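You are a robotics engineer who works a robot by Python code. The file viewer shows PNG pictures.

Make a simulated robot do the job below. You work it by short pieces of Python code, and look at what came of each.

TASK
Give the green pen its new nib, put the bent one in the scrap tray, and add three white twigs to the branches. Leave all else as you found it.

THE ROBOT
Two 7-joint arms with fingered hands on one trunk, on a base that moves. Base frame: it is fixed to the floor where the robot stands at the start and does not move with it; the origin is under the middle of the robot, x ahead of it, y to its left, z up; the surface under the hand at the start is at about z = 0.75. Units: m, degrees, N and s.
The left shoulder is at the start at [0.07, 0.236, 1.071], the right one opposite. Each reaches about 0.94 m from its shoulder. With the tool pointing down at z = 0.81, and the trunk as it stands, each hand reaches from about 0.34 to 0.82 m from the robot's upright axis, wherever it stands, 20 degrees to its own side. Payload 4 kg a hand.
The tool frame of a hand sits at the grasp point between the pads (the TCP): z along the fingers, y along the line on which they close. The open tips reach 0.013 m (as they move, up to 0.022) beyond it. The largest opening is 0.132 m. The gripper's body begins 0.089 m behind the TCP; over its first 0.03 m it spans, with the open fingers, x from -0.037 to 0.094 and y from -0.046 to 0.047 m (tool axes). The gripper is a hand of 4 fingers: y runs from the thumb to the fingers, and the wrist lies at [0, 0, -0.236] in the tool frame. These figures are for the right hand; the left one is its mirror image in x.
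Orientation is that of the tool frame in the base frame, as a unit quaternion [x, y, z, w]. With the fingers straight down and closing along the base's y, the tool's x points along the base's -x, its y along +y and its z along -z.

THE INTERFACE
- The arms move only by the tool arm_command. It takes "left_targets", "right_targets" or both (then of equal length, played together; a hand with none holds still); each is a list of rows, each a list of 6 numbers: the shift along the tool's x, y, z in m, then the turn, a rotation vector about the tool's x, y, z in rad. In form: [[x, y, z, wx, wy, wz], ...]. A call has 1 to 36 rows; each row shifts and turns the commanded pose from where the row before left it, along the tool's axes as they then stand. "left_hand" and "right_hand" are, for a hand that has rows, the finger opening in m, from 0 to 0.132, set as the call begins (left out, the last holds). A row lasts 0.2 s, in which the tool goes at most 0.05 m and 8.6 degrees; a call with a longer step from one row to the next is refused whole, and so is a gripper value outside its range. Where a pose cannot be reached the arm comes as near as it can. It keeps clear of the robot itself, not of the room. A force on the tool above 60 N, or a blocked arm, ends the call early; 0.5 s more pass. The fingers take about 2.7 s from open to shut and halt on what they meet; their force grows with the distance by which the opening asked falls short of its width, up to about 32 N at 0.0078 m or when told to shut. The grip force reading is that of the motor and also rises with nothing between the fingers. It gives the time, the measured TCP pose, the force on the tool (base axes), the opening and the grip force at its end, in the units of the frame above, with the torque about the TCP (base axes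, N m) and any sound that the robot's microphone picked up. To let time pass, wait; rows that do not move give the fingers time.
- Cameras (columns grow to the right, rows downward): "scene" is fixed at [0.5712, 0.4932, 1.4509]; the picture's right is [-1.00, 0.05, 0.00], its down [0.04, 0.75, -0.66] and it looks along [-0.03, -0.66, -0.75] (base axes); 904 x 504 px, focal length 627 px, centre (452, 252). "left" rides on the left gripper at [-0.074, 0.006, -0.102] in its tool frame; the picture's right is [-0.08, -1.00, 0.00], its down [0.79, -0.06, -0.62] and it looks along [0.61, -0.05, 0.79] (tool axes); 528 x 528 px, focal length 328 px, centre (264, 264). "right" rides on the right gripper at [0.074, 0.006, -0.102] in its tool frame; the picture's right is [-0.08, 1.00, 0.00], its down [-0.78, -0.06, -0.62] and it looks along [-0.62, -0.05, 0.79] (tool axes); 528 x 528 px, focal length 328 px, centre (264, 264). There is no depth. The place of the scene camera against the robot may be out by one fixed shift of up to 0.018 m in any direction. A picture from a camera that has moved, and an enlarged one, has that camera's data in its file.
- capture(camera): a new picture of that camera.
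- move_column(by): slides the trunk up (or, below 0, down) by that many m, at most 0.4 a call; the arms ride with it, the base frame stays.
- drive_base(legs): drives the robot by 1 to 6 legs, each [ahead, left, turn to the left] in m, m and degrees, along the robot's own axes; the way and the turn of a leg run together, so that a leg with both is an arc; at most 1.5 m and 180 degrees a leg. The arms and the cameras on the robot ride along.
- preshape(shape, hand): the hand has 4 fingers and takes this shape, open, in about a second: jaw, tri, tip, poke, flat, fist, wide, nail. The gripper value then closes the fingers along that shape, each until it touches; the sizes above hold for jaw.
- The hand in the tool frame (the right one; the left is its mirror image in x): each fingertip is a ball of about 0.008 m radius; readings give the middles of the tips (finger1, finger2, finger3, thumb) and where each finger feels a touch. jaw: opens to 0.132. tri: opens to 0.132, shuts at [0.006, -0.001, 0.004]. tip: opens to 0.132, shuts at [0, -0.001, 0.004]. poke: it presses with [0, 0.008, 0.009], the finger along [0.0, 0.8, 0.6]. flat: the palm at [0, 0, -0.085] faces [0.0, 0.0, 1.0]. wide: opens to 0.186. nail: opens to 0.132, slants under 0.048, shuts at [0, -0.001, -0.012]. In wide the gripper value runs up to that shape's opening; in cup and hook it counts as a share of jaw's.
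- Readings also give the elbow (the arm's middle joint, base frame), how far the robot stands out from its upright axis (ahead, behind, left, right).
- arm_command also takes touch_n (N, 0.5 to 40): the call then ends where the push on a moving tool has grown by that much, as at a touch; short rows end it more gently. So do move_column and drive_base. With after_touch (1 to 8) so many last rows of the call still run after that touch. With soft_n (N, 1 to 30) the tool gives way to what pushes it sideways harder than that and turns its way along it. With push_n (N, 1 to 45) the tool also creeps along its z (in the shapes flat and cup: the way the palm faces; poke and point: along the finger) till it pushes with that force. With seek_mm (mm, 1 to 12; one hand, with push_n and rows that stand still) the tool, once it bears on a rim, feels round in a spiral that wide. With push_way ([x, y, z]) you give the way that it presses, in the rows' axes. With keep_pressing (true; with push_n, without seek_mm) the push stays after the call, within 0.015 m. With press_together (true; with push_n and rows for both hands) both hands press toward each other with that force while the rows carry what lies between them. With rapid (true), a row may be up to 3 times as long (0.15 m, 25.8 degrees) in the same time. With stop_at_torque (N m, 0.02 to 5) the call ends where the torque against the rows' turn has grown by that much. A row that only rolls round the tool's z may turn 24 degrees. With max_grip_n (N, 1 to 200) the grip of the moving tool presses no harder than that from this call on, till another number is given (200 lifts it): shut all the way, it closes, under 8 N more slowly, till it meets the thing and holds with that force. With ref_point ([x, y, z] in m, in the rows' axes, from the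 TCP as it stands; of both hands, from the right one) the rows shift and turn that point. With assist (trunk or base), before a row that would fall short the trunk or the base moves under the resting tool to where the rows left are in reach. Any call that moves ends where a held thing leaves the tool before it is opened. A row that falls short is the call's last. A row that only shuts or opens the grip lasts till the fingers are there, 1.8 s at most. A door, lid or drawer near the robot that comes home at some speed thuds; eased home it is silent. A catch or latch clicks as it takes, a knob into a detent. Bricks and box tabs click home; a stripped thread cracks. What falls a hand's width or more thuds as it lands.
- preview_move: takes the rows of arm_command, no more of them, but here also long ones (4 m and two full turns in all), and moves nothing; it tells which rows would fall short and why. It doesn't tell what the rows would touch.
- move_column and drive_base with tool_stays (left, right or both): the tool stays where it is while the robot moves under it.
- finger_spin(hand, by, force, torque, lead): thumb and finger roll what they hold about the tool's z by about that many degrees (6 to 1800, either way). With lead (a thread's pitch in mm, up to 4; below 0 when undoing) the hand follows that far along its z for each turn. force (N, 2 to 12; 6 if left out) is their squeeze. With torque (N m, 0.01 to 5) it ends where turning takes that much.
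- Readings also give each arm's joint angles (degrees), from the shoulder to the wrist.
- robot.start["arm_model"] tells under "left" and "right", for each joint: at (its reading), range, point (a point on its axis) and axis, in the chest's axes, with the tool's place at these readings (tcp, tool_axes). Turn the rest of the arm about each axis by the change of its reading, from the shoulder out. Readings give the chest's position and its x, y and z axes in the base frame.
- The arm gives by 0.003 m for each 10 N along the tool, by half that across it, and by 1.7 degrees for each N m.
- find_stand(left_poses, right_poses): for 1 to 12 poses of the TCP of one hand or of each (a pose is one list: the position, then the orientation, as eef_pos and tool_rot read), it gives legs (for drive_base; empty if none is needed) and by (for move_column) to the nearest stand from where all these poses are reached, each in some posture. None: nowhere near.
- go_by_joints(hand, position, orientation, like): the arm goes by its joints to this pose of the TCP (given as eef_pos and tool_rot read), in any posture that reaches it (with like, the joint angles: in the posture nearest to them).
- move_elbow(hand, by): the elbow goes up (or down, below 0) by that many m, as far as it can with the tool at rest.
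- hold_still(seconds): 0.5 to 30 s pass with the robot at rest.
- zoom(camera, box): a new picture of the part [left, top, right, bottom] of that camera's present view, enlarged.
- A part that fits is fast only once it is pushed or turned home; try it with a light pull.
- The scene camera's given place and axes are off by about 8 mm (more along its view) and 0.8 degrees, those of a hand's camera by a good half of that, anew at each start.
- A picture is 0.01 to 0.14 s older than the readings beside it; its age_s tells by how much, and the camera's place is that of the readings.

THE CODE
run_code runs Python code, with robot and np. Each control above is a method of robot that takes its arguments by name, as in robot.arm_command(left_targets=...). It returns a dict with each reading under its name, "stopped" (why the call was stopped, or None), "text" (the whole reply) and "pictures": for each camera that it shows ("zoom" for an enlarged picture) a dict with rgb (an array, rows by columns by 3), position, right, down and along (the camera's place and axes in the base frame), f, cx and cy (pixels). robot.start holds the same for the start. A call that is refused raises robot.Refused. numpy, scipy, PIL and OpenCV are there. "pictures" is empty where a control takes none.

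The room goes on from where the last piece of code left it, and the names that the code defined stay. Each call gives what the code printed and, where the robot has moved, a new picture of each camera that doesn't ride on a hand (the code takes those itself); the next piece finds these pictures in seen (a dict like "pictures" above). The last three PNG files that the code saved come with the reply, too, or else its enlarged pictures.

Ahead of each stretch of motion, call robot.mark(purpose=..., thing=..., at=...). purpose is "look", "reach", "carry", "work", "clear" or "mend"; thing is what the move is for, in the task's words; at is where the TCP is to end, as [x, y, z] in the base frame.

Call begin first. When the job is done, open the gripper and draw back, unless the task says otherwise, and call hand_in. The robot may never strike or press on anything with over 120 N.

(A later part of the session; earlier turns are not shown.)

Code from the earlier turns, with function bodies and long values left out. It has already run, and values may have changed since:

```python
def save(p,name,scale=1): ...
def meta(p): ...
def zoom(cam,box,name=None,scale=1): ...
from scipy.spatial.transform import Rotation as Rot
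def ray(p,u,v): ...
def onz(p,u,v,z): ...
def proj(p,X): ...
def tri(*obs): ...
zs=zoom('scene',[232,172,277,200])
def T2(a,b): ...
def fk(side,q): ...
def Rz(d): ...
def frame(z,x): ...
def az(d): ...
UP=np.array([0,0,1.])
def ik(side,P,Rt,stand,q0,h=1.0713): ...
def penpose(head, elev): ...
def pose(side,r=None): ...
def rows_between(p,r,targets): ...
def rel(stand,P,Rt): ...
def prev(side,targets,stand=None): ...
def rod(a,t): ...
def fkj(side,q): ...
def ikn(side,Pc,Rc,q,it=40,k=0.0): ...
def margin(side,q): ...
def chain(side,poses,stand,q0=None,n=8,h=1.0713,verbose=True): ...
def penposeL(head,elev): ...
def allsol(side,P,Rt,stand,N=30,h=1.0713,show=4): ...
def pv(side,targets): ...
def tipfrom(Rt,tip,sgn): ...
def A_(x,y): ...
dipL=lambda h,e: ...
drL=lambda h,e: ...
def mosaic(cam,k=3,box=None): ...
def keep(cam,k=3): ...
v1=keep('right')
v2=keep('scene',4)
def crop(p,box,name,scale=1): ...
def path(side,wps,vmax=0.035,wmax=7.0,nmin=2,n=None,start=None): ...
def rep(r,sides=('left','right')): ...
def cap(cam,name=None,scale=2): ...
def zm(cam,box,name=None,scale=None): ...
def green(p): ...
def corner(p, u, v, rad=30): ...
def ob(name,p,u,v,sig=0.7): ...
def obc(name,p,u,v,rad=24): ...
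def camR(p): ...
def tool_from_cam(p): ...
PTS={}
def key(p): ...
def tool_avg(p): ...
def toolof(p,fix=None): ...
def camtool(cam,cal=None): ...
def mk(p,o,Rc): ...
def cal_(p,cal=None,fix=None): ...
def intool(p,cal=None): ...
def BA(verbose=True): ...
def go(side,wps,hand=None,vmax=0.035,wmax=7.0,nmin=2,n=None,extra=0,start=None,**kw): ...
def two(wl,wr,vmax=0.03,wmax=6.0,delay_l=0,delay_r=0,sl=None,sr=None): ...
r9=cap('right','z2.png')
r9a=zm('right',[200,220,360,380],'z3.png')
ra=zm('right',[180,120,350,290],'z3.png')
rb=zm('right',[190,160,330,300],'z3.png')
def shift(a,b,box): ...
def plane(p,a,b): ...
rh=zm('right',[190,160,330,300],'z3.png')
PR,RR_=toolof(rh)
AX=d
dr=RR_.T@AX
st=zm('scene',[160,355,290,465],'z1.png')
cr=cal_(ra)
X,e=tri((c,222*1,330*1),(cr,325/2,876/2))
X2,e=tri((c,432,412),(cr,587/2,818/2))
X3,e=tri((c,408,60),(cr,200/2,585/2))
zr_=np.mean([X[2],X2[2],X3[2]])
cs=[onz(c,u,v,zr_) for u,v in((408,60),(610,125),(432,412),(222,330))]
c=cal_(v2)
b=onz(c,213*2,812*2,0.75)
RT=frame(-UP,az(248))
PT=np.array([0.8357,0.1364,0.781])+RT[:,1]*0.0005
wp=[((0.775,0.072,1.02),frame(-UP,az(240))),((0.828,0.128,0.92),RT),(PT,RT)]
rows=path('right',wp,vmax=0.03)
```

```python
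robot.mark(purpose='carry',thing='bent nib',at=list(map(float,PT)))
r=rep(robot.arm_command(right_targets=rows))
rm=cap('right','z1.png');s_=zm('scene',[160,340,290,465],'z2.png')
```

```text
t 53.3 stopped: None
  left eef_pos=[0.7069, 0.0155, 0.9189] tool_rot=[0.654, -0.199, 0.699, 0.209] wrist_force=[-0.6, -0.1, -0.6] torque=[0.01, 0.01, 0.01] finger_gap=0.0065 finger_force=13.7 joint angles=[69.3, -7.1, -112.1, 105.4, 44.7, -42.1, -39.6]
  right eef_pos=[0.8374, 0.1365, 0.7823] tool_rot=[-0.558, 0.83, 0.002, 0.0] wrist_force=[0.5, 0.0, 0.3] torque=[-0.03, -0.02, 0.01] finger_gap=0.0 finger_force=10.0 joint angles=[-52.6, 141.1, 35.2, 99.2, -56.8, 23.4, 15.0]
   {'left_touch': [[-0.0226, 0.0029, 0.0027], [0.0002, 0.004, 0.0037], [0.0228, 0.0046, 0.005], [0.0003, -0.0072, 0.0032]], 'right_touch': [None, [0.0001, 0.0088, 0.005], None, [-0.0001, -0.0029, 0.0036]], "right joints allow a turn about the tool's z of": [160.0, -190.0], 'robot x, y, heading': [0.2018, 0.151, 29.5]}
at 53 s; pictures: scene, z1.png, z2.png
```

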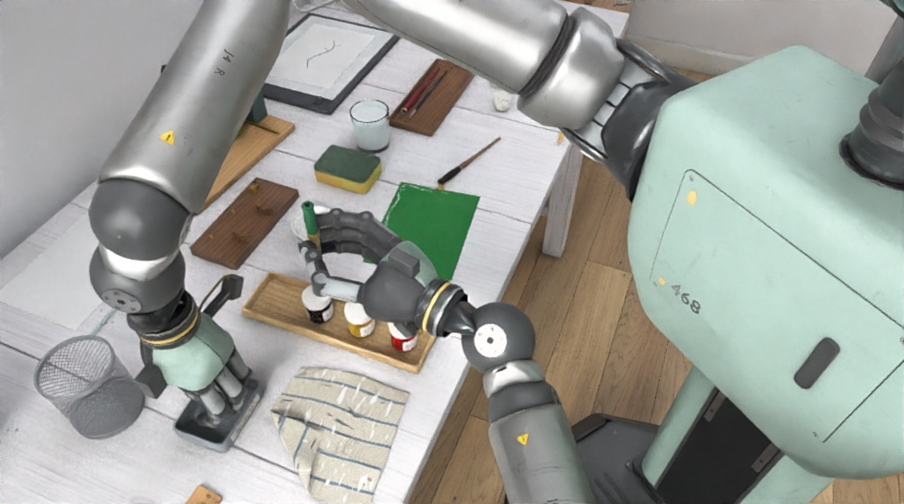

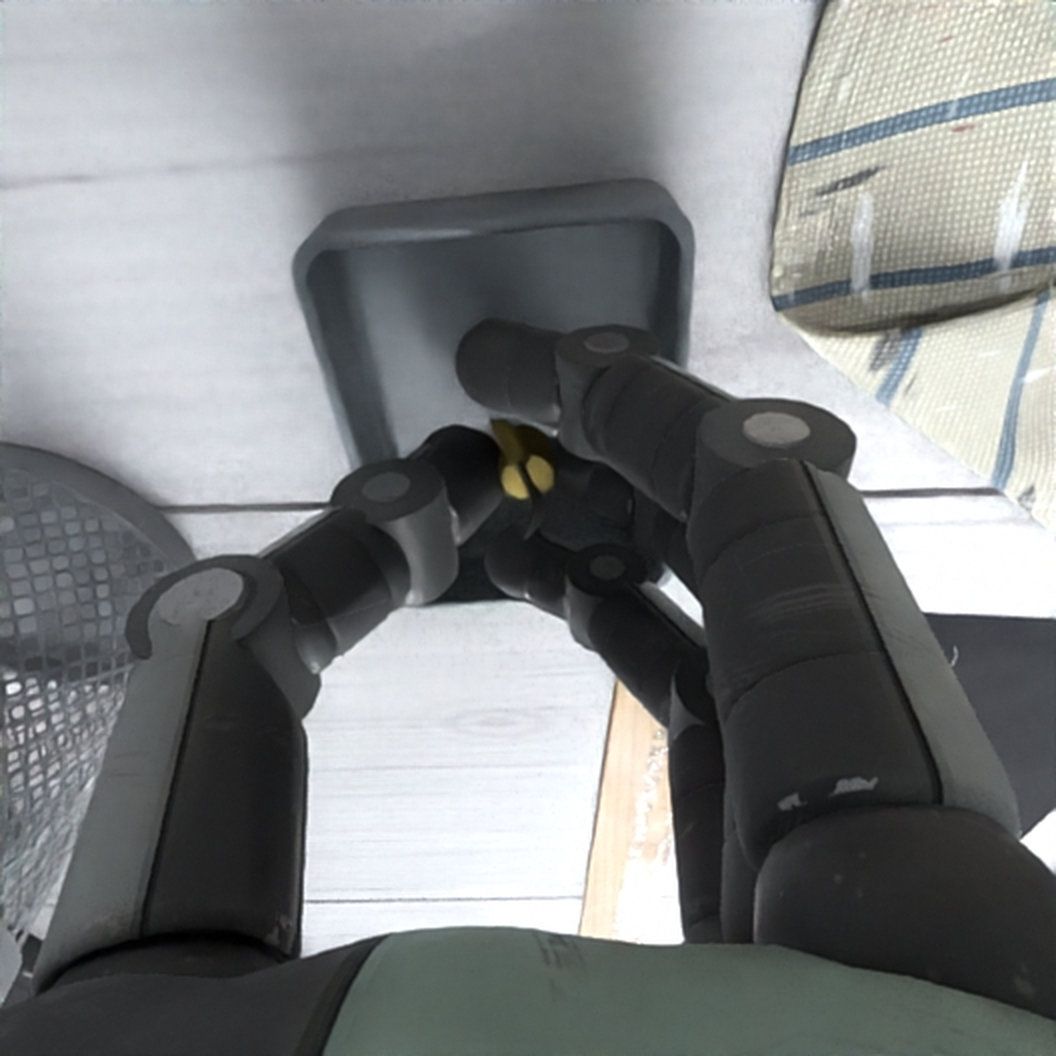

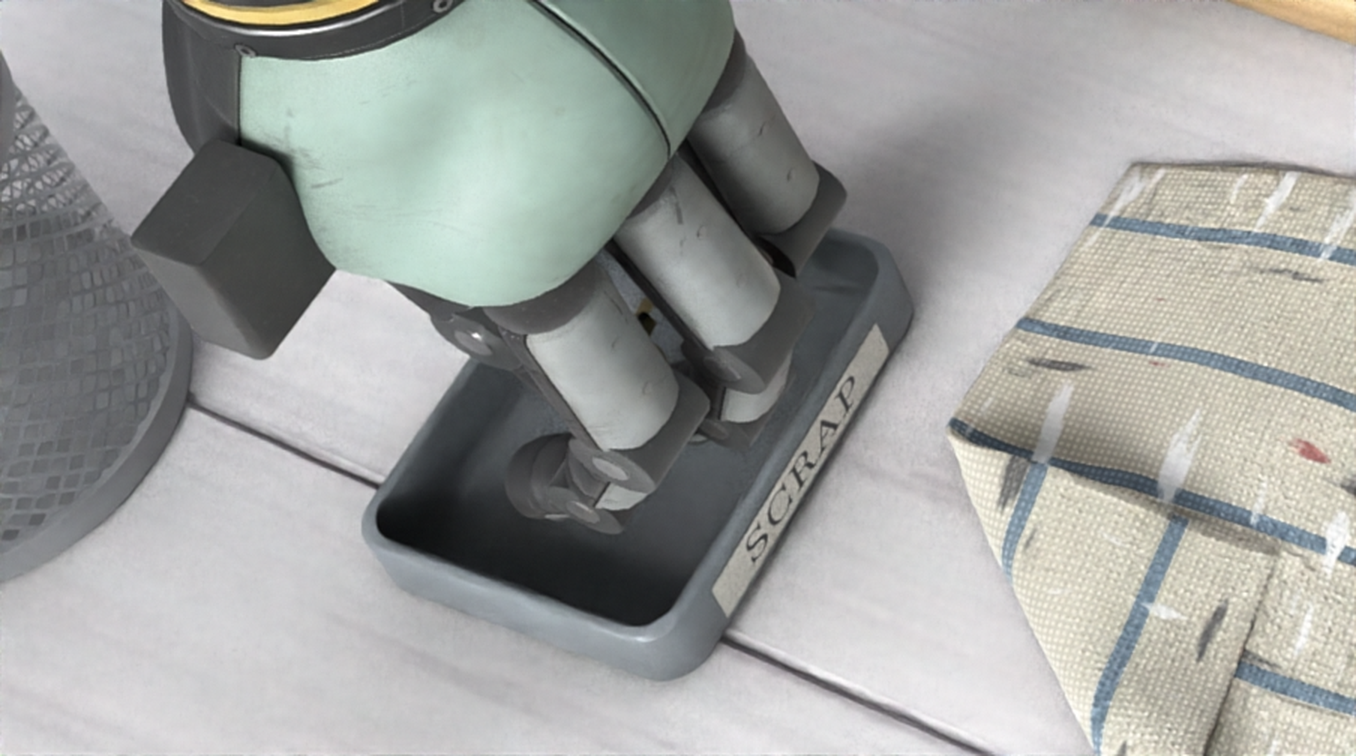

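```python
robot.mark(purpose='clear',thing='bent nib',at=[0.837,0.136,0.782])
r=rep(robot.arm_command(right_targets=[[0]*6],right_hand=0.022),('right',))
rn=cap('right','z1.png')
c=cal_(v2)
print('lever end',tri((c,328*2,141*2),(cal_(r9),313/2,938/2)))
print('press head',tri((c,450*2,228*2),(cal_(v1),540*1.5,838*1.5)))
print('board corner far right',tri((cal_(zs),718/1.5,158/1.5),(cal_(r9a),80/2,937/2)))
NT=PTS['ntop'];print(NT,PTS['ntip'])
RN=frame(-UP,az(68))
wp=[((0.838,0.13,0.83),frame(-UP,az(245))),((0.85,-0.05,0.86),frame(-UP,az(156))),((NT[0],NT[1],0.83),RN)]
rows=path('right',wp,vmax=0.03,wmax=8);print(len(rows));print(robot.preview_move(right_targets=rows)['text'])
q,_=chain('right',[('w%d'%i,*w) for i,w in enumerate(wp)],(0.2018,0.151,29.5),q0=r['right_joint angles'])
```

```text
t 55.0 stopped: None
  right eef_pos=[0.8368, 0.1376, 0.7817] tool_rot=[-0.558, 0.83, 0.002, 0.0] wrist_force=[0.9, 0.1, 0.3] torque=[-0.04, 0.03, 0.03] finger_gap=0.0231 finger_force=0.0 joint angles=[-52.8, 141.1, 35.3, 99.1, -56.8, 23.4, 15.0]
   {'left_mean force': [-0.16, -0.14, -0.29], 'left_touch': [[-0.023, 0.0022, 0.003], [-0.0009, 0.0036, 0.0031], [0.0231, 0.0042, 0.0047], [0.0, -0.0084, 0.0032]], 'right_mean force': [0.0, 0.23, 0.13], "right joints allow a turn about the tool's z of": [160.0, -190.0], 'robot x, y, heading': [0.2018, 0.1511, 29.5]}
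lever end (array([ 0.9677, -0.3257,  0.9287]), [0.0026, 0.0026])
press head (array([ 0.9221, -0.3865,  0.8033]), [0.0052, 0.0052])
board corner far right (array([ 0.8625, -0.2771,  0.763 ]), [0.0004, 0.0004])
[ 0.8591 -0.2419  0.7735] [ 0.8592 -0.2372  0.7879]
26
every row is in reach
right fingertips at the last pose, as now bent (base frame): [[0.886, -0.227, 0.827], [0.879, -0.249, 0.827], [0.869, -0.27, 0.827], [0.84, -0.234, 0.829]]
right w0      err 0 worst 0 marg 6 q [-48. 140.  36.  99. -61.  27.  15.] elbow [ 0.67 -0.09  1.24]
right w1      err 0 worst 0 marg 9 q [-24. 129.   8. 101. -62.  30.  83.] elbow [ 0.61 -0.2   1.26]
right w2      err 0 worst 0 marg 19 q [-10. 118. -16.  86. -65.  30. 142.] elbow [ 0.58 -0.26  1.22]
at 55 s; pictures: scene, z1.png
```

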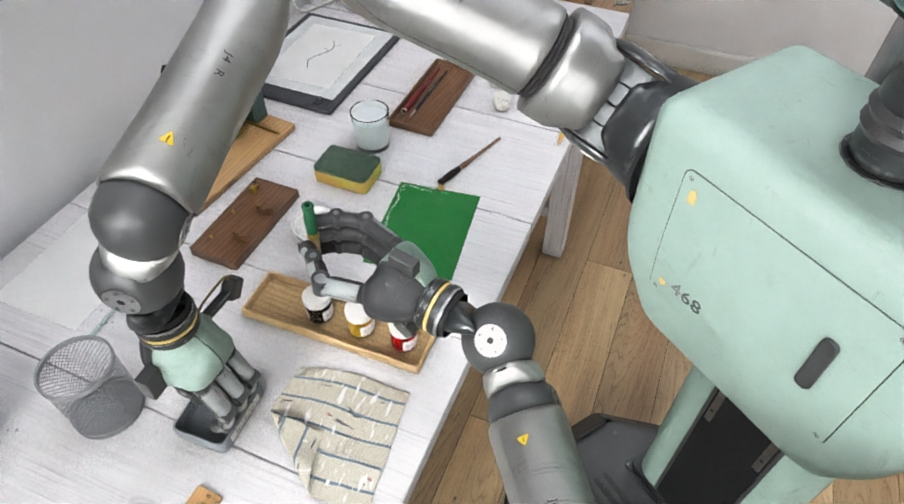

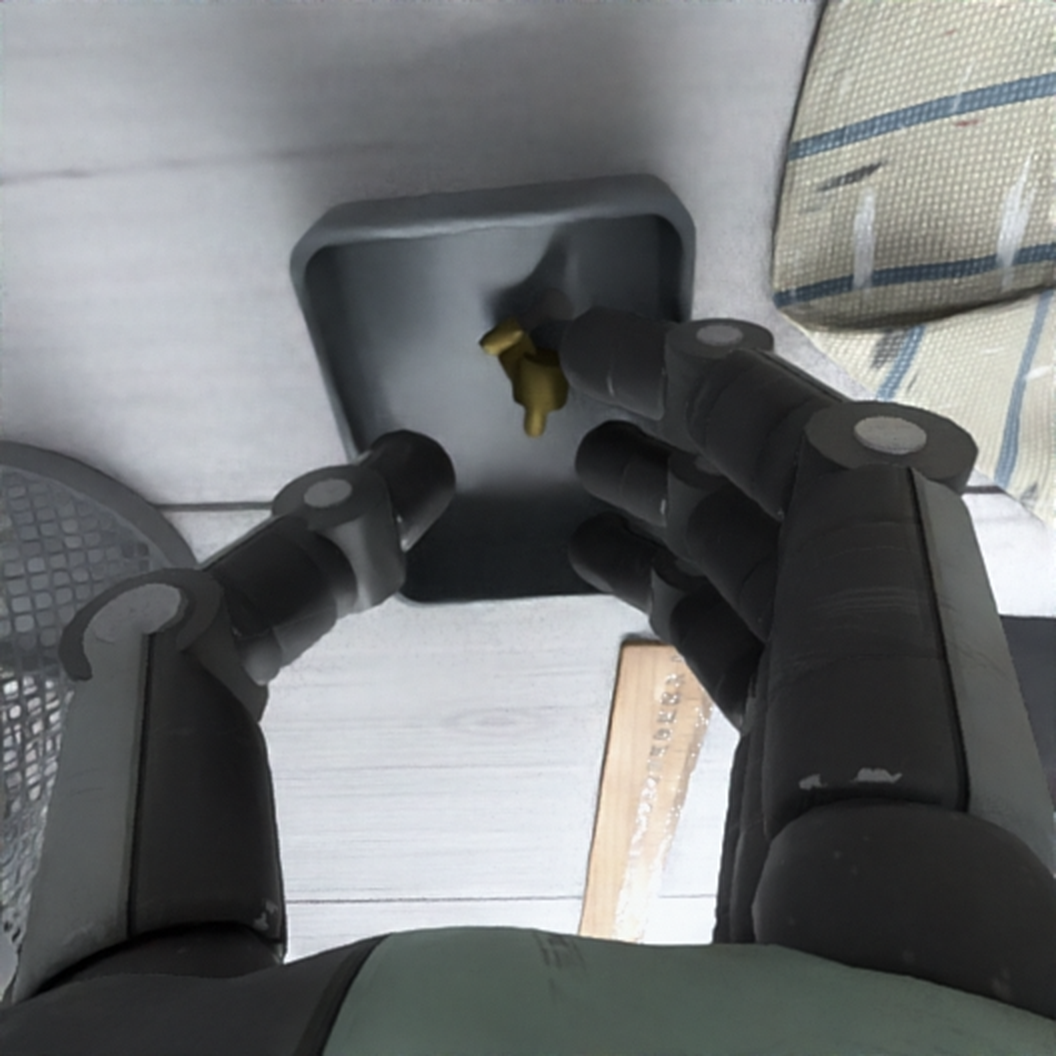

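```python
wp=[((0.838,0.134,0.825),frame(-UP,az(246))),((0.868,0.03,0.85),frame(-UP,az(197))),((0.875,-0.08,0.855),frame(-UP,az(143))),((NT[0],NT[1],0.822),RN)]
robot.mark(purpose='reach',thing='new nib',at=[float(NT[0]),float(NT[1]),0.777])
r=go('right',wp,vmax=0.03,wmax=8)
ro=cap('right','z1.png');rp=zm('right',[190,120,350,280],'z2.png');so=zm('scene',[215,150,315,230],'z3.png')
```

```text
t 60.8 stopped: None
  right eef_pos=[0.8583, -0.2417, 0.8239] tool_rot=[0.828, 0.561, -0.001, 0.002] wrist_force=[0.5, -0.5, -0.7] torque=[-0.01, 0.01, -0.04] finger_gap=0.0226 finger_force=0.1 joint angles=[-7.2, 115.6, -14.4, 86.5, -69.1, 26.3, 141.2]
   {'left_touch': [[-0.0228, 0.0028, 0.0031], [-0.0005, 0.0028, 0.0042], [0.0232, 0.0046, 0.0045], [0.0007, -0.0079, 0.0028]], "right joints allow a turn about the tool's z of": [30.0, -350.0], 'robot x, y, heading': [0.2018, 0.1511, 29.5]}
at 61 s; pictures: scene, z1.png, z2.png, z3.png
```

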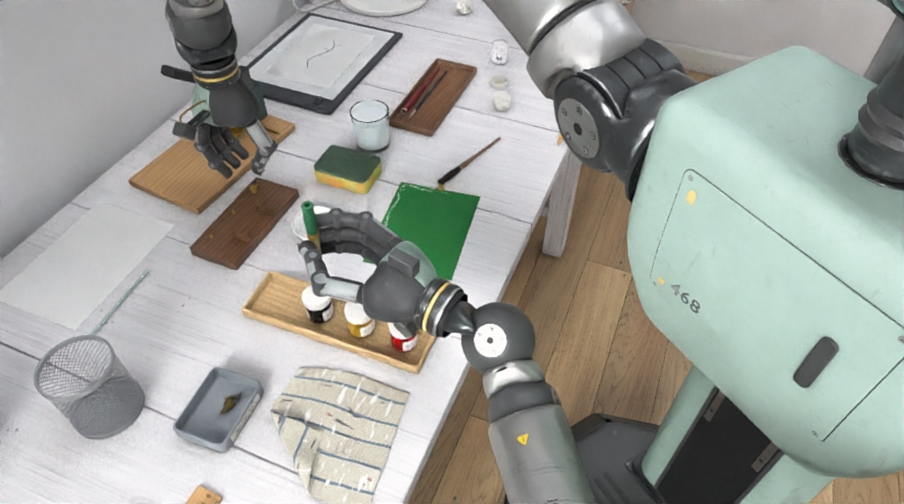

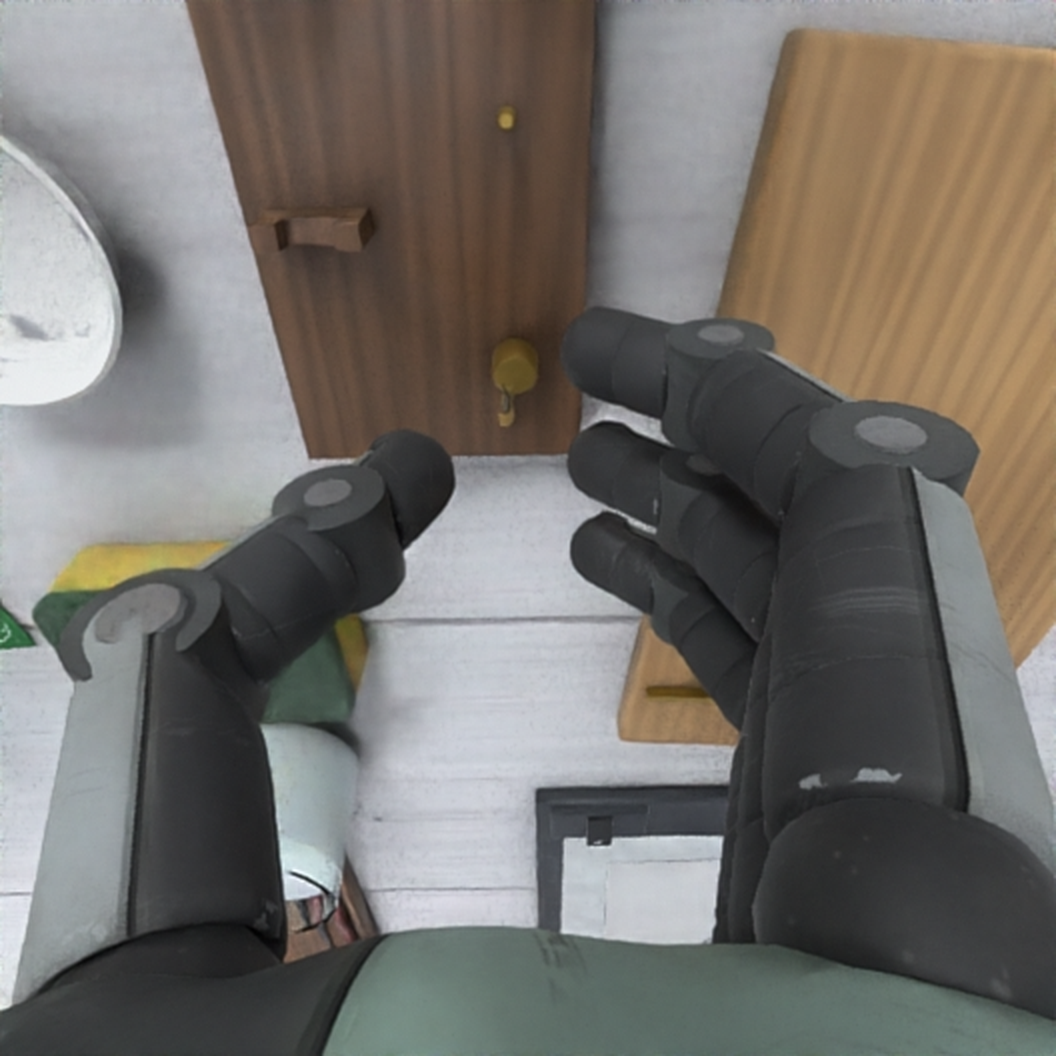

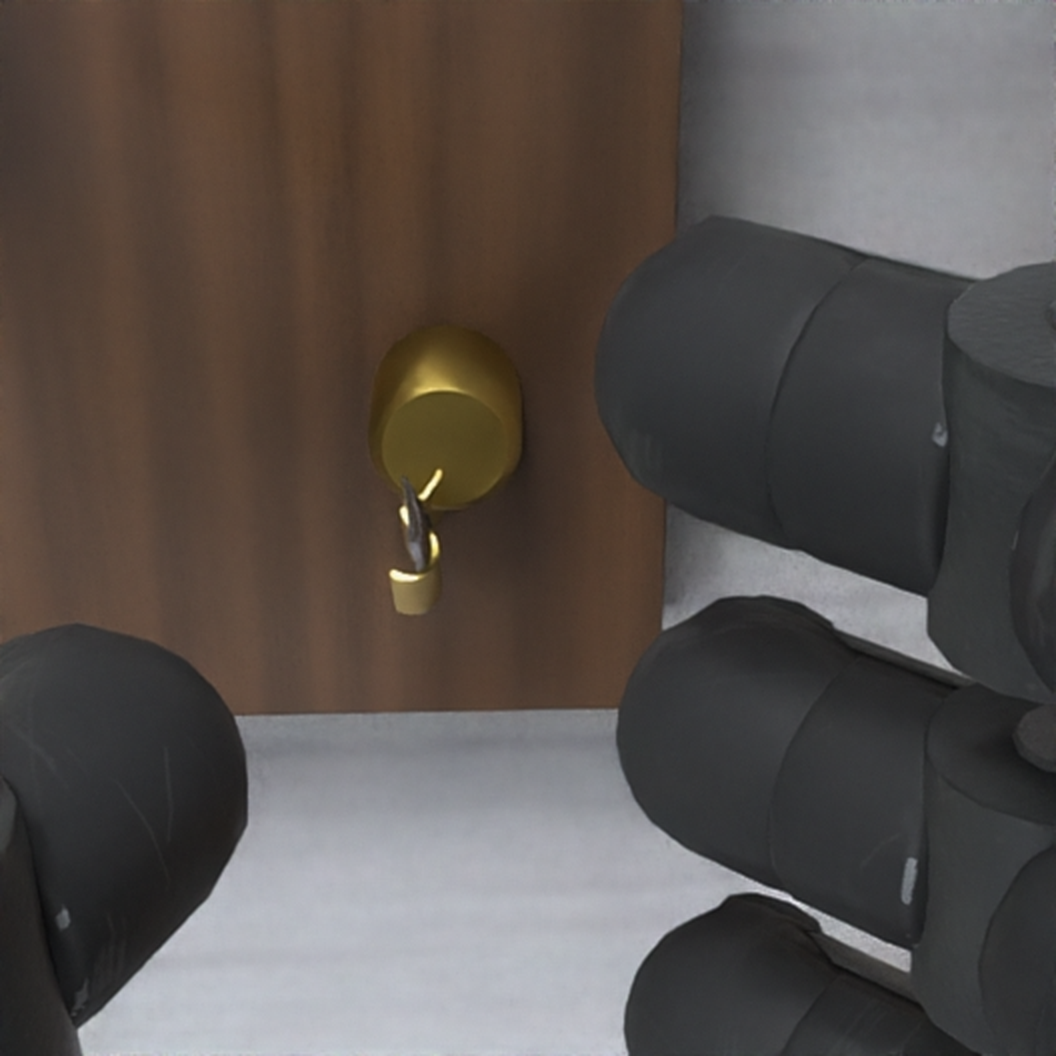

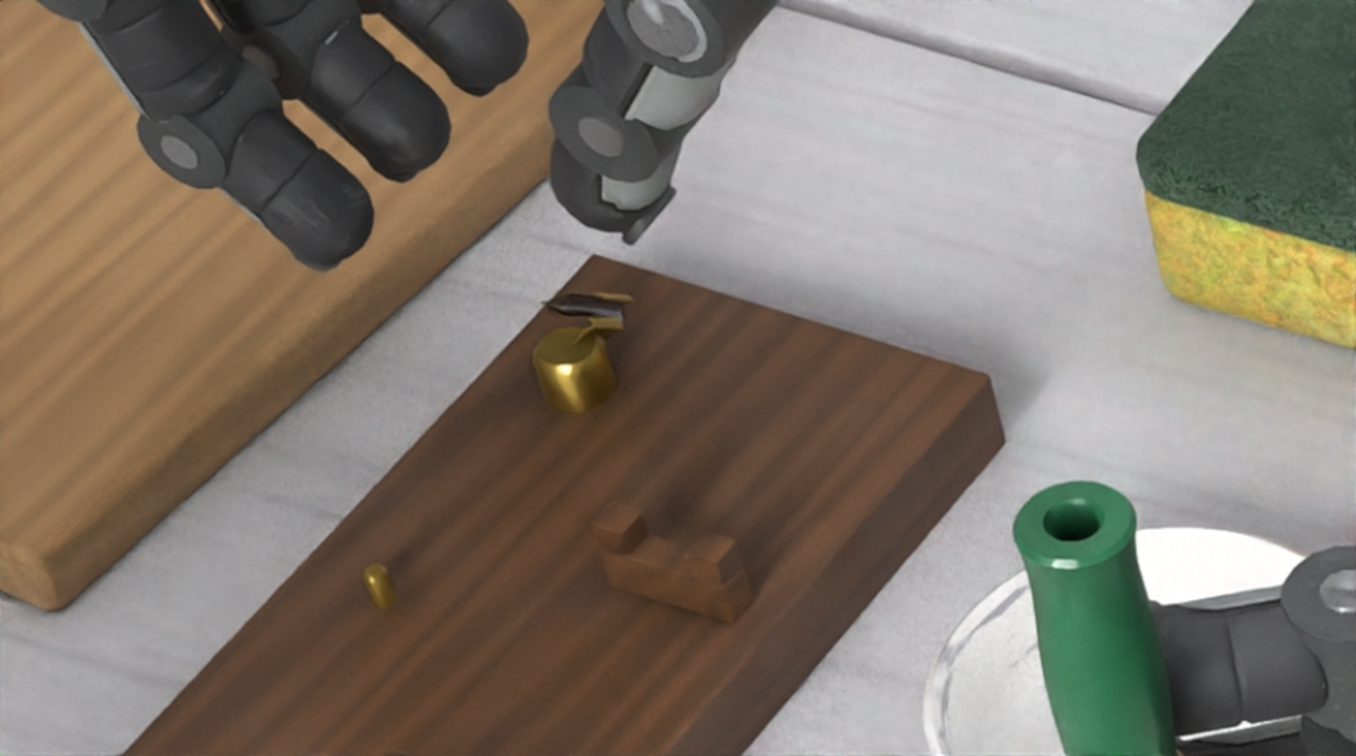

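```python
ob('ntop',rp,443/2,448/2,1);ob('ntip',rp,405/2,477/2,1.5);ob('B1',so,989/1.5,376/1.5,1.2);ob('B1',ro,309/2,458/2,0.6);ob('B1',r9a,266/2,828/2,1.5)
ob('B2',so,594/1.5,255/1.5,1.2);ob('B2',r9a,80/2,937/2,1.2);ob('C4',ro,36/2,646/2,0.8)
ob('peg',so,376/1.5,570/1.5,1.2);ob('peg',ro,506/2,121/2,0.6)
BA()
PR,RR_=toolof(rp)
for n in('ntop','ntip','B1','B2','peg'):print(n,PTS[n],RR_.T@(PTS[n]-PR)*1000)
print(PR,RR_)
# where the old cap sat in the tool frame when it was well centred
for p,u,v in((rb,521,626),(rh,568,598)):
    o,d=ray(intool(p),u/2,v/2);print([(o+d*(z-o[2])/d[2])*1000 for z in(-0.001,0,0.001)])
```

```text
cost 26.1 n 60 table z 0.7502
left [ 2.7  0.7 -2.6] [ 0.02 -0.43  0.01]
right [-2.7  2.2 -2.9] [-0.19  0.22 -0.18]
scene [ 3.6 12.5 -6. ] [ 0.59 -0.22 -0.59]
left [-0.4  0.5  0.6] [-0.  0. -0.]
left [-0.3  0.2  0.3] [0.   0.01 0.01]
left [-0.2 -1.2 -0.4] [-0.   -0.02  0.02]
left [-0.2  0.5  0.3] [-0.    0.    0.02]
left [-0.3 -0.1  0.1] [0.   0.01 0.01]
left [ 0.1 -0.7 -1. ] [-0.01 -0.01 -0.05]
right [0.  0.4 0.2] [-0.01 -0.04 -0.04]
right [-0.1  0.  -0.2] [-0.    0.04  0.07]
right [ 0.8 -0.   0.3] [ 0. -0.  0.]
right [ 0.1 -0.   0. ] [-0.  0.  0.]
right [ 0.6  0.2 -0.4] [ 0.01 -0.   -0.03]
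bad []
tobs [ 0.4 -0.2  0.4  0.1  0.4  0.   1.  -0.   0.3  0.1  0.4 -0.5  0.3  0.1 -0.9  0.6]
ntop [ 0.8578 -0.2425  0.7746] [-0.8872 -0.6444 48.6067]
ntip [ 0.8578 -0.2374  0.789 ] [ 3.8304 -2.5135 34.1912]
B1 [ 0.7897 -0.2437  0.7644] [-27.198  -63.5093  58.6422]
B2 [ 0.8614 -0.2772  0.7641] [-31.7772  15.5448  59.211 ]
peg [ 0.8807 -0.1932  0.7712] [53.4365  2.4144 51.8504]
[ 0.8586 -0.2418  0.8232] [[ 0.3702  0.929   0.0017]
 [ 0.929  -0.3702 -0.0029]
 [-0.002   0.0027 -1.    ]]
[array([-0.4249,  0.9655, -1.    ]), array([-1.1151,  0.8958,  0.    ]), array([-1.8053,  0.826 ,  1.    ])]
[array([ 1.1076,  3.4779, -1.    ]), array([0.4322, 3.4324, 0.    ]), array([-0.2433,  3.3868,  1.    ])]
at 61 s; pictures: none, as the robot has not moved
```

```python
Rg=RR_@Rot.from_euler('x',-3,degrees=True).as_matrix()
Pg=PR+RR_@np.array([-0.0005,-0.0012,0.0425])
r=go('right',[(Pg,Rg)],vmax=0.012,start=(PR,RR_))
r=rep(robot.arm_command(right_targets=[[0]*6]*5,push_n=3),('right',))
print(r['right_fingertips'])
rq=zm('right',[190,160,330,300],'z2.png');sq=zm('scene',[225,160,285,210],'z3.png')
```

```text
t 62.5 stopped: None
  right eef_pos=[0.8578, -0.2405, 0.7818] tool_rot=[0.828, 0.56, 0.014, 0.024] wrist_force=[-0.4, 1.3, 2.5] torque=[0.06, 0.06, -0.02] finger_gap=0.023 finger_force=0.2 joint angles=[-4.3, 111.1, -18.0, 90.3, -65.4, 18.0, 143.9]
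   {'left_touch': [[-0.0231, 0.0035, 0.0028], [0.0003, 0.0031, 0.0039], [0.0234, 0.0037, 0.0047], [0.0, -0.0079, 0.0027]], 'right_touch': [None, None, None, [0.0016, -0.023, 0.014]], "right joints allow a turn about the tool's z of": [30.0, -350.0], 'robot x, y, heading': [0.2018, 0.151, 29.5]}
t 63.6 stopped: None
  right eef_pos=[0.8581, -0.2407, 0.7823] tool_rot=[0.828, 0.56, 0.014, 0.024] wrist_force=[-0.4, 0.8, 2.9] torque=[0.04, 0.07, -0.04] finger_gap=0.0218 finger_force=0.1 joint angles=[-4.4, 111.2, -17.9, 90.3, -65.4, 18.1, 143.9]
   {'left_mean force': [-0.16, 0.16, -0.32], 'left_touch': [[-0.0231, 0.0029, 0.0025], [-0.0006, 0.0027, 0.0051], [0.023, 0.0042, 0.0054], [-0.0001, -0.0082, 0.0029]], 'right_mean force': [-0.14, 0.69, 3.44], 'right_touch': [None, None, None, [0.0021, -0.0234, 0.0154]], "right joints allow a turn about the tool's z of": [30.0, -350.0], 'robot x, y, heading': [0.2019, 0.1511, 29.5]}
[[0.0236, 0.0189, 0.0053], [0.0002, 0.0189, 0.0044], [-0.0229, 0.0192, 0.0043], [-0.0001, -0.0213, 0.0041]]
at 64 s; pictures: scene, z2.png, z3.png
```

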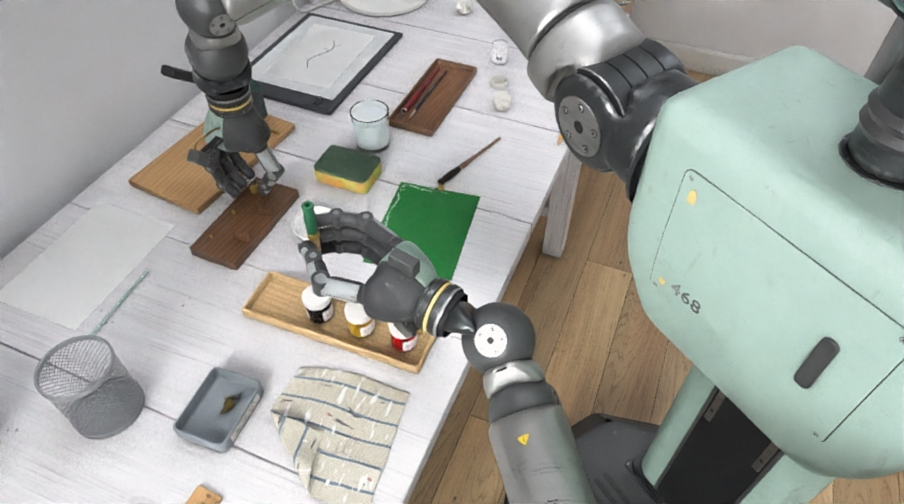

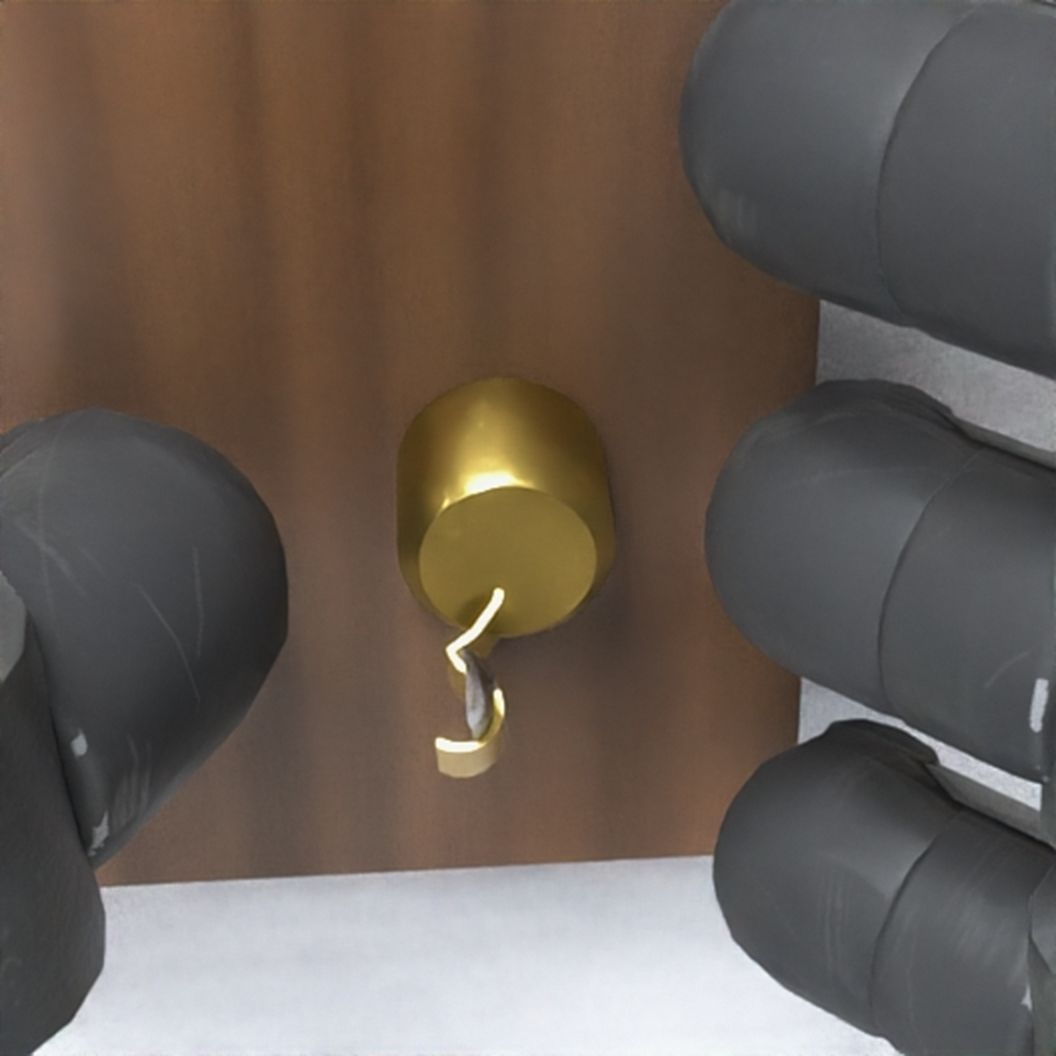

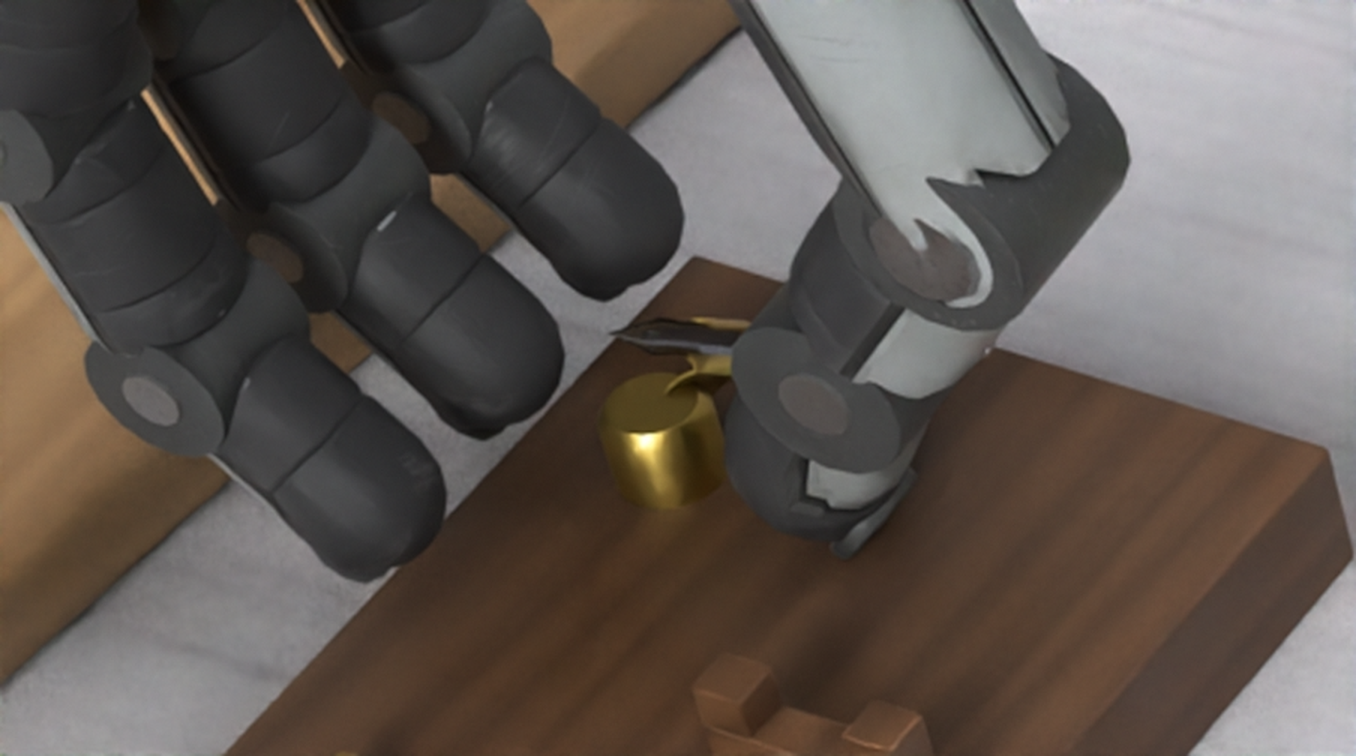

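```python
rows=[[0,(0.00077-0.0012)/3,0.00115/3,np.radians(3.3)/3,0,0]]*3+[[0]*6]*2
r=rep(robot.arm_command(right_targets=rows,push_n=2.5),('right',))
r=rep(robot.arm_command(right_targets=[[0]*6]*9,right_hand=0.0,max_grip_n=6,push_n=2.5),('right',))
print(r['right_fingertips'])
rs=zm('right',[190,160,330,300],'z2.png');ss=zm('scene',[225,160,285,210],'z3.png')
```

```text
t 65.0 stopped: None
  right eef_pos=[0.8574, -0.2407, 0.7819] tool_rot=[0.828, 0.56, -0.003, -0.001] wrist_force=[0.1, -0.3, 1.9] torque=[0.03, 0.03, 0.0] finger_gap=0.0219 finger_force=0.1 joint angles=[-10.8, 111.5, -13.1, 86.2, -66.8, 22.4, 141.8]
   {'left_mean force': [0.07, -0.22, -0.18], 'left_touch': [[-0.0235, 0.0033, 0.0036], [0.0002, 0.0031, 0.0046], [0.0226, 0.0041, 0.0043], [0.0006, -0.0082, 0.0029]], 'right_mean force': [0.0, -0.62, 1.57], 'right_touch': [None, None, None, [0.0007, -0.0234, 0.0146]], "right joints allow a turn about the tool's z of": [30.0, -350.0], 'robot x, y, heading': [0.2018, 0.151, 29.5]}
t 67.6 stopped: None
  right eef_pos=[0.8573, -0.2406, 0.7816] tool_rot=[0.828, 0.56, -0.001, 0.0] wrist_force=[-0.8, 0.4, 1.9] torque=[-0.02, -0.03, 0.02] finger_gap=0.0035 finger_force=6.2 joint angles=[-10.3, 111.4, -13.4, 86.4, -66.8, 22.2, 141.9]
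   {'left_mean force': [0.04, 0.1, -0.19], 'left_touch': [[-0.0221, 0.0029, 0.0028], [0.0001, 0.0034, 0.0029], [0.0225, 0.0042, 0.0046], [-0.0003, -0.0069, 0.0027]], 'right_mean force': [-0.19, 0.11, 2.26], 'right_touch': [None, [0.0, 0.0081, 0.0074], None, [-0.0007, -0.0043, 0.0061]], "right joints allow a turn about the tool's z of": [30.0, -350.0], 'robot x, y, heading': [0.2019, 0.1511, 29.5]}
[[0.023, 0.0055, 0.0039], [-0.0002, 0.0136, 0.0051], [-0.023, 0.0053, 0.0041], [0.0004, -0.0105, 0.0032]]
at 68 s; pictures: scene, z2.png, z3.png
```

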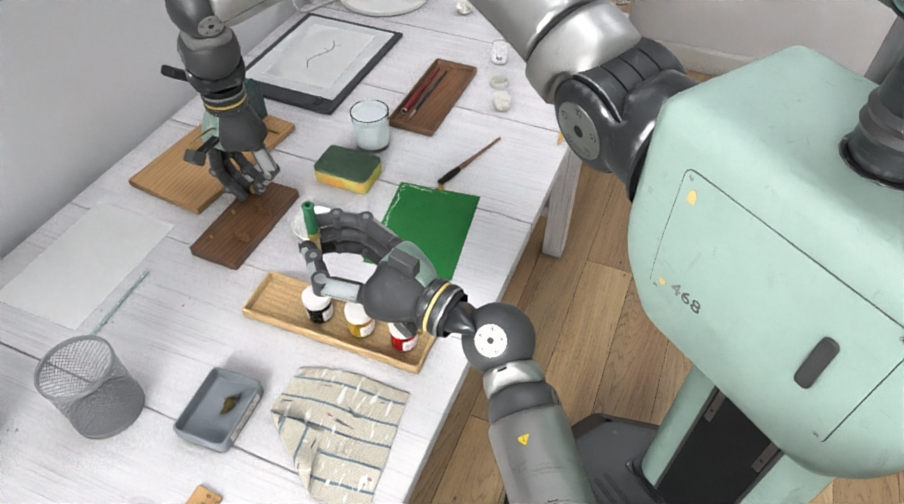

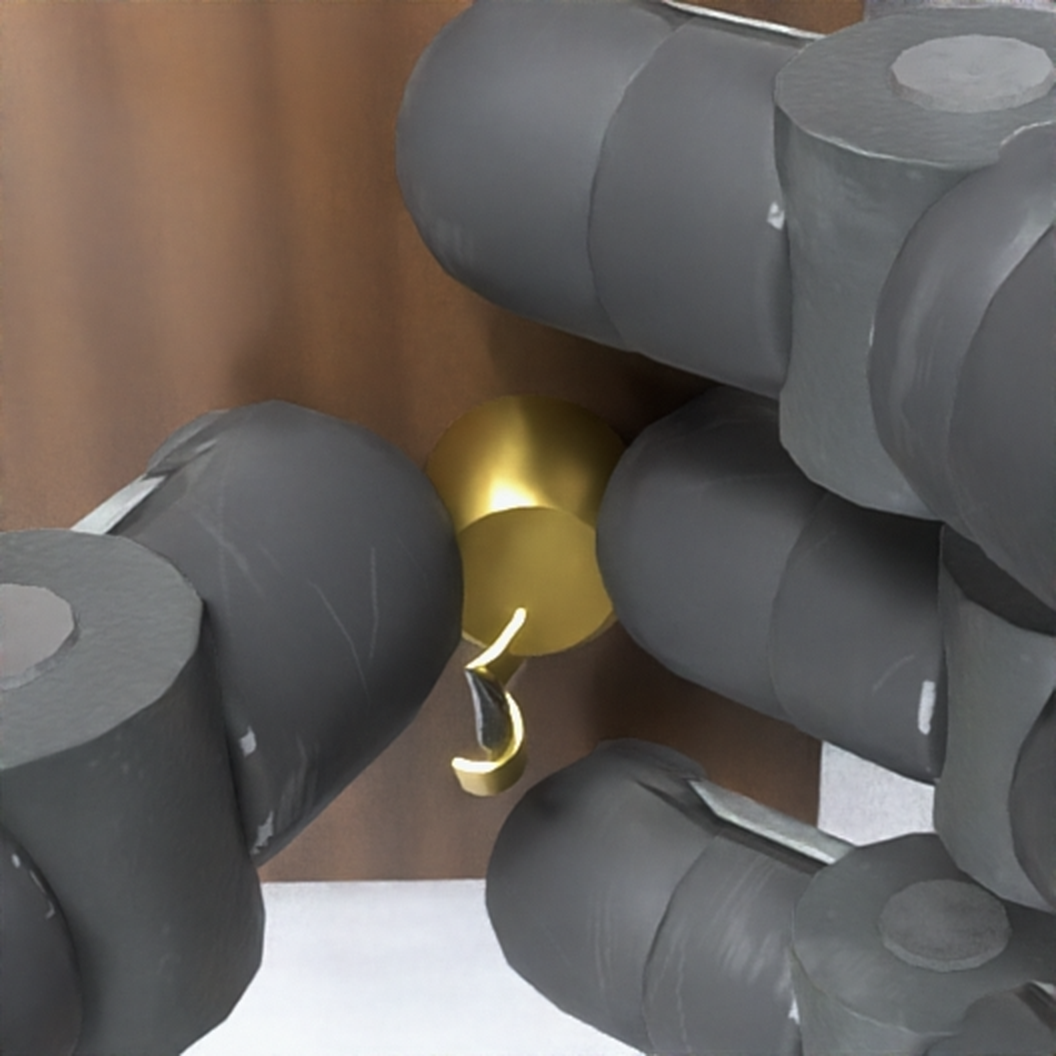

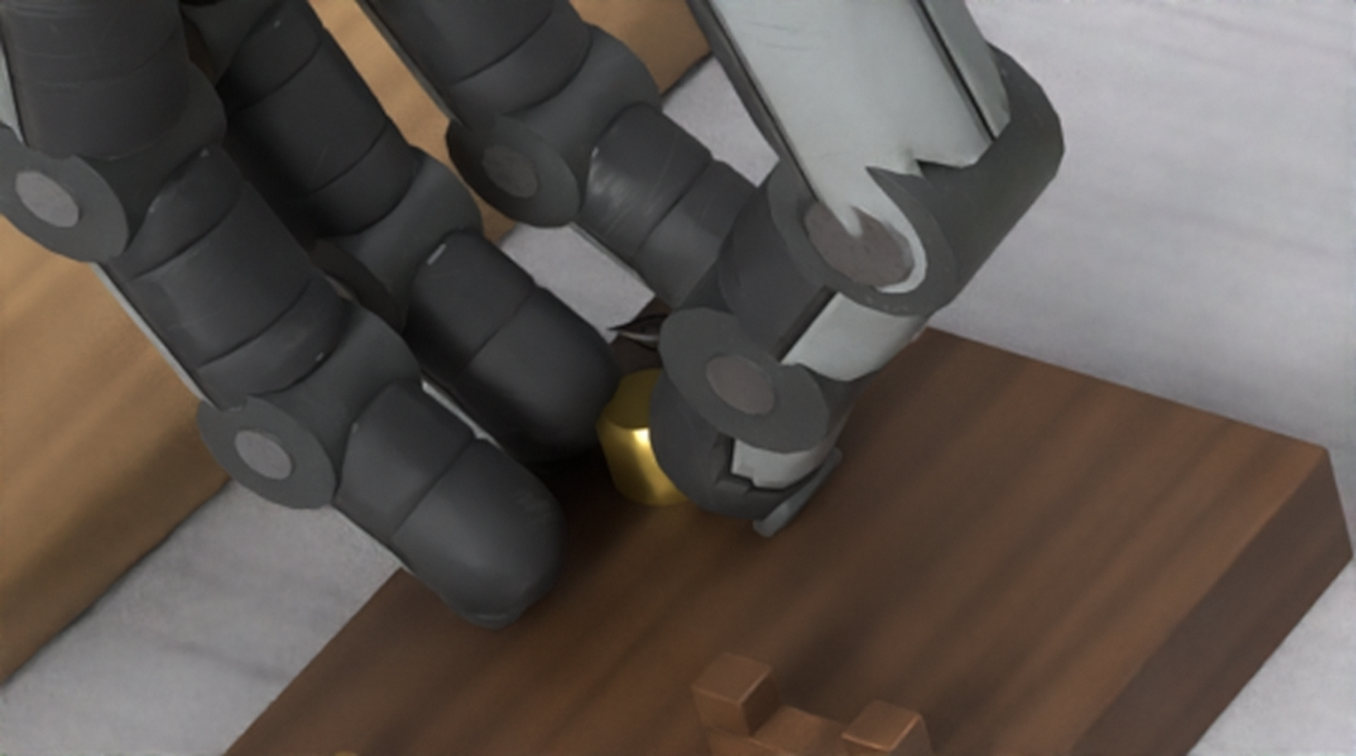

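```python
robot.mark(purpose='carry',thing='new nib',at=[0.857,-0.241,0.787])
r=rep(robot.arm_command(right_targets=[[0,0,-0.0013,0,0,0]]*4+[[0]*6]*4),('right',))
print(r['right_fingertips'])
rt=zm('right',[190,160,330,300],'z2.png');st_=zm('scene',[225,160,285,210],'z3.png')
```

```text
t 69.5 stopped: None
  right eef_pos=[0.8573, -0.2405, 0.7861] tool_rot=[0.828, 0.56, -0.002, 0.0] wrist_force=[0.6, -0.5, 1.8] torque=[0.01, -0.04, -0.01] finger_gap=0.0 finger_force=5.7 joint angles=[-9.5, 111.7, -13.7, 86.6, -67.3, 22.5, 141.8]
   {'left_mean force': [-0.24, -0.09, -0.32], 'left_touch': [[-0.0231, 0.0027, 0.0026], [-0.0003, 0.0043, 0.0033], [0.0232, 0.004, 0.0051], [-0.0006, -0.0077, 0.0025]], 'right_mean force': [0.68, 0.55, 1.25], 'right_touch': [None, [-0.0011, 0.0062, 0.0095], None, [-0.0008, -0.0012, 0.0025]], "right joints allow a turn about the tool's z of": [30.0, -350.0], 'robot x, y, heading': [0.2019, 0.1511, 29.5]}
[[0.0227, 0.0038, 0.0039], [0.0006, 0.0102, 0.0045], [-0.0224, 0.0038, 0.0039], [-0.0001, -0.0073, 0.0029]]
at 70 s; pictures: scene, z2.png, z3.png
```

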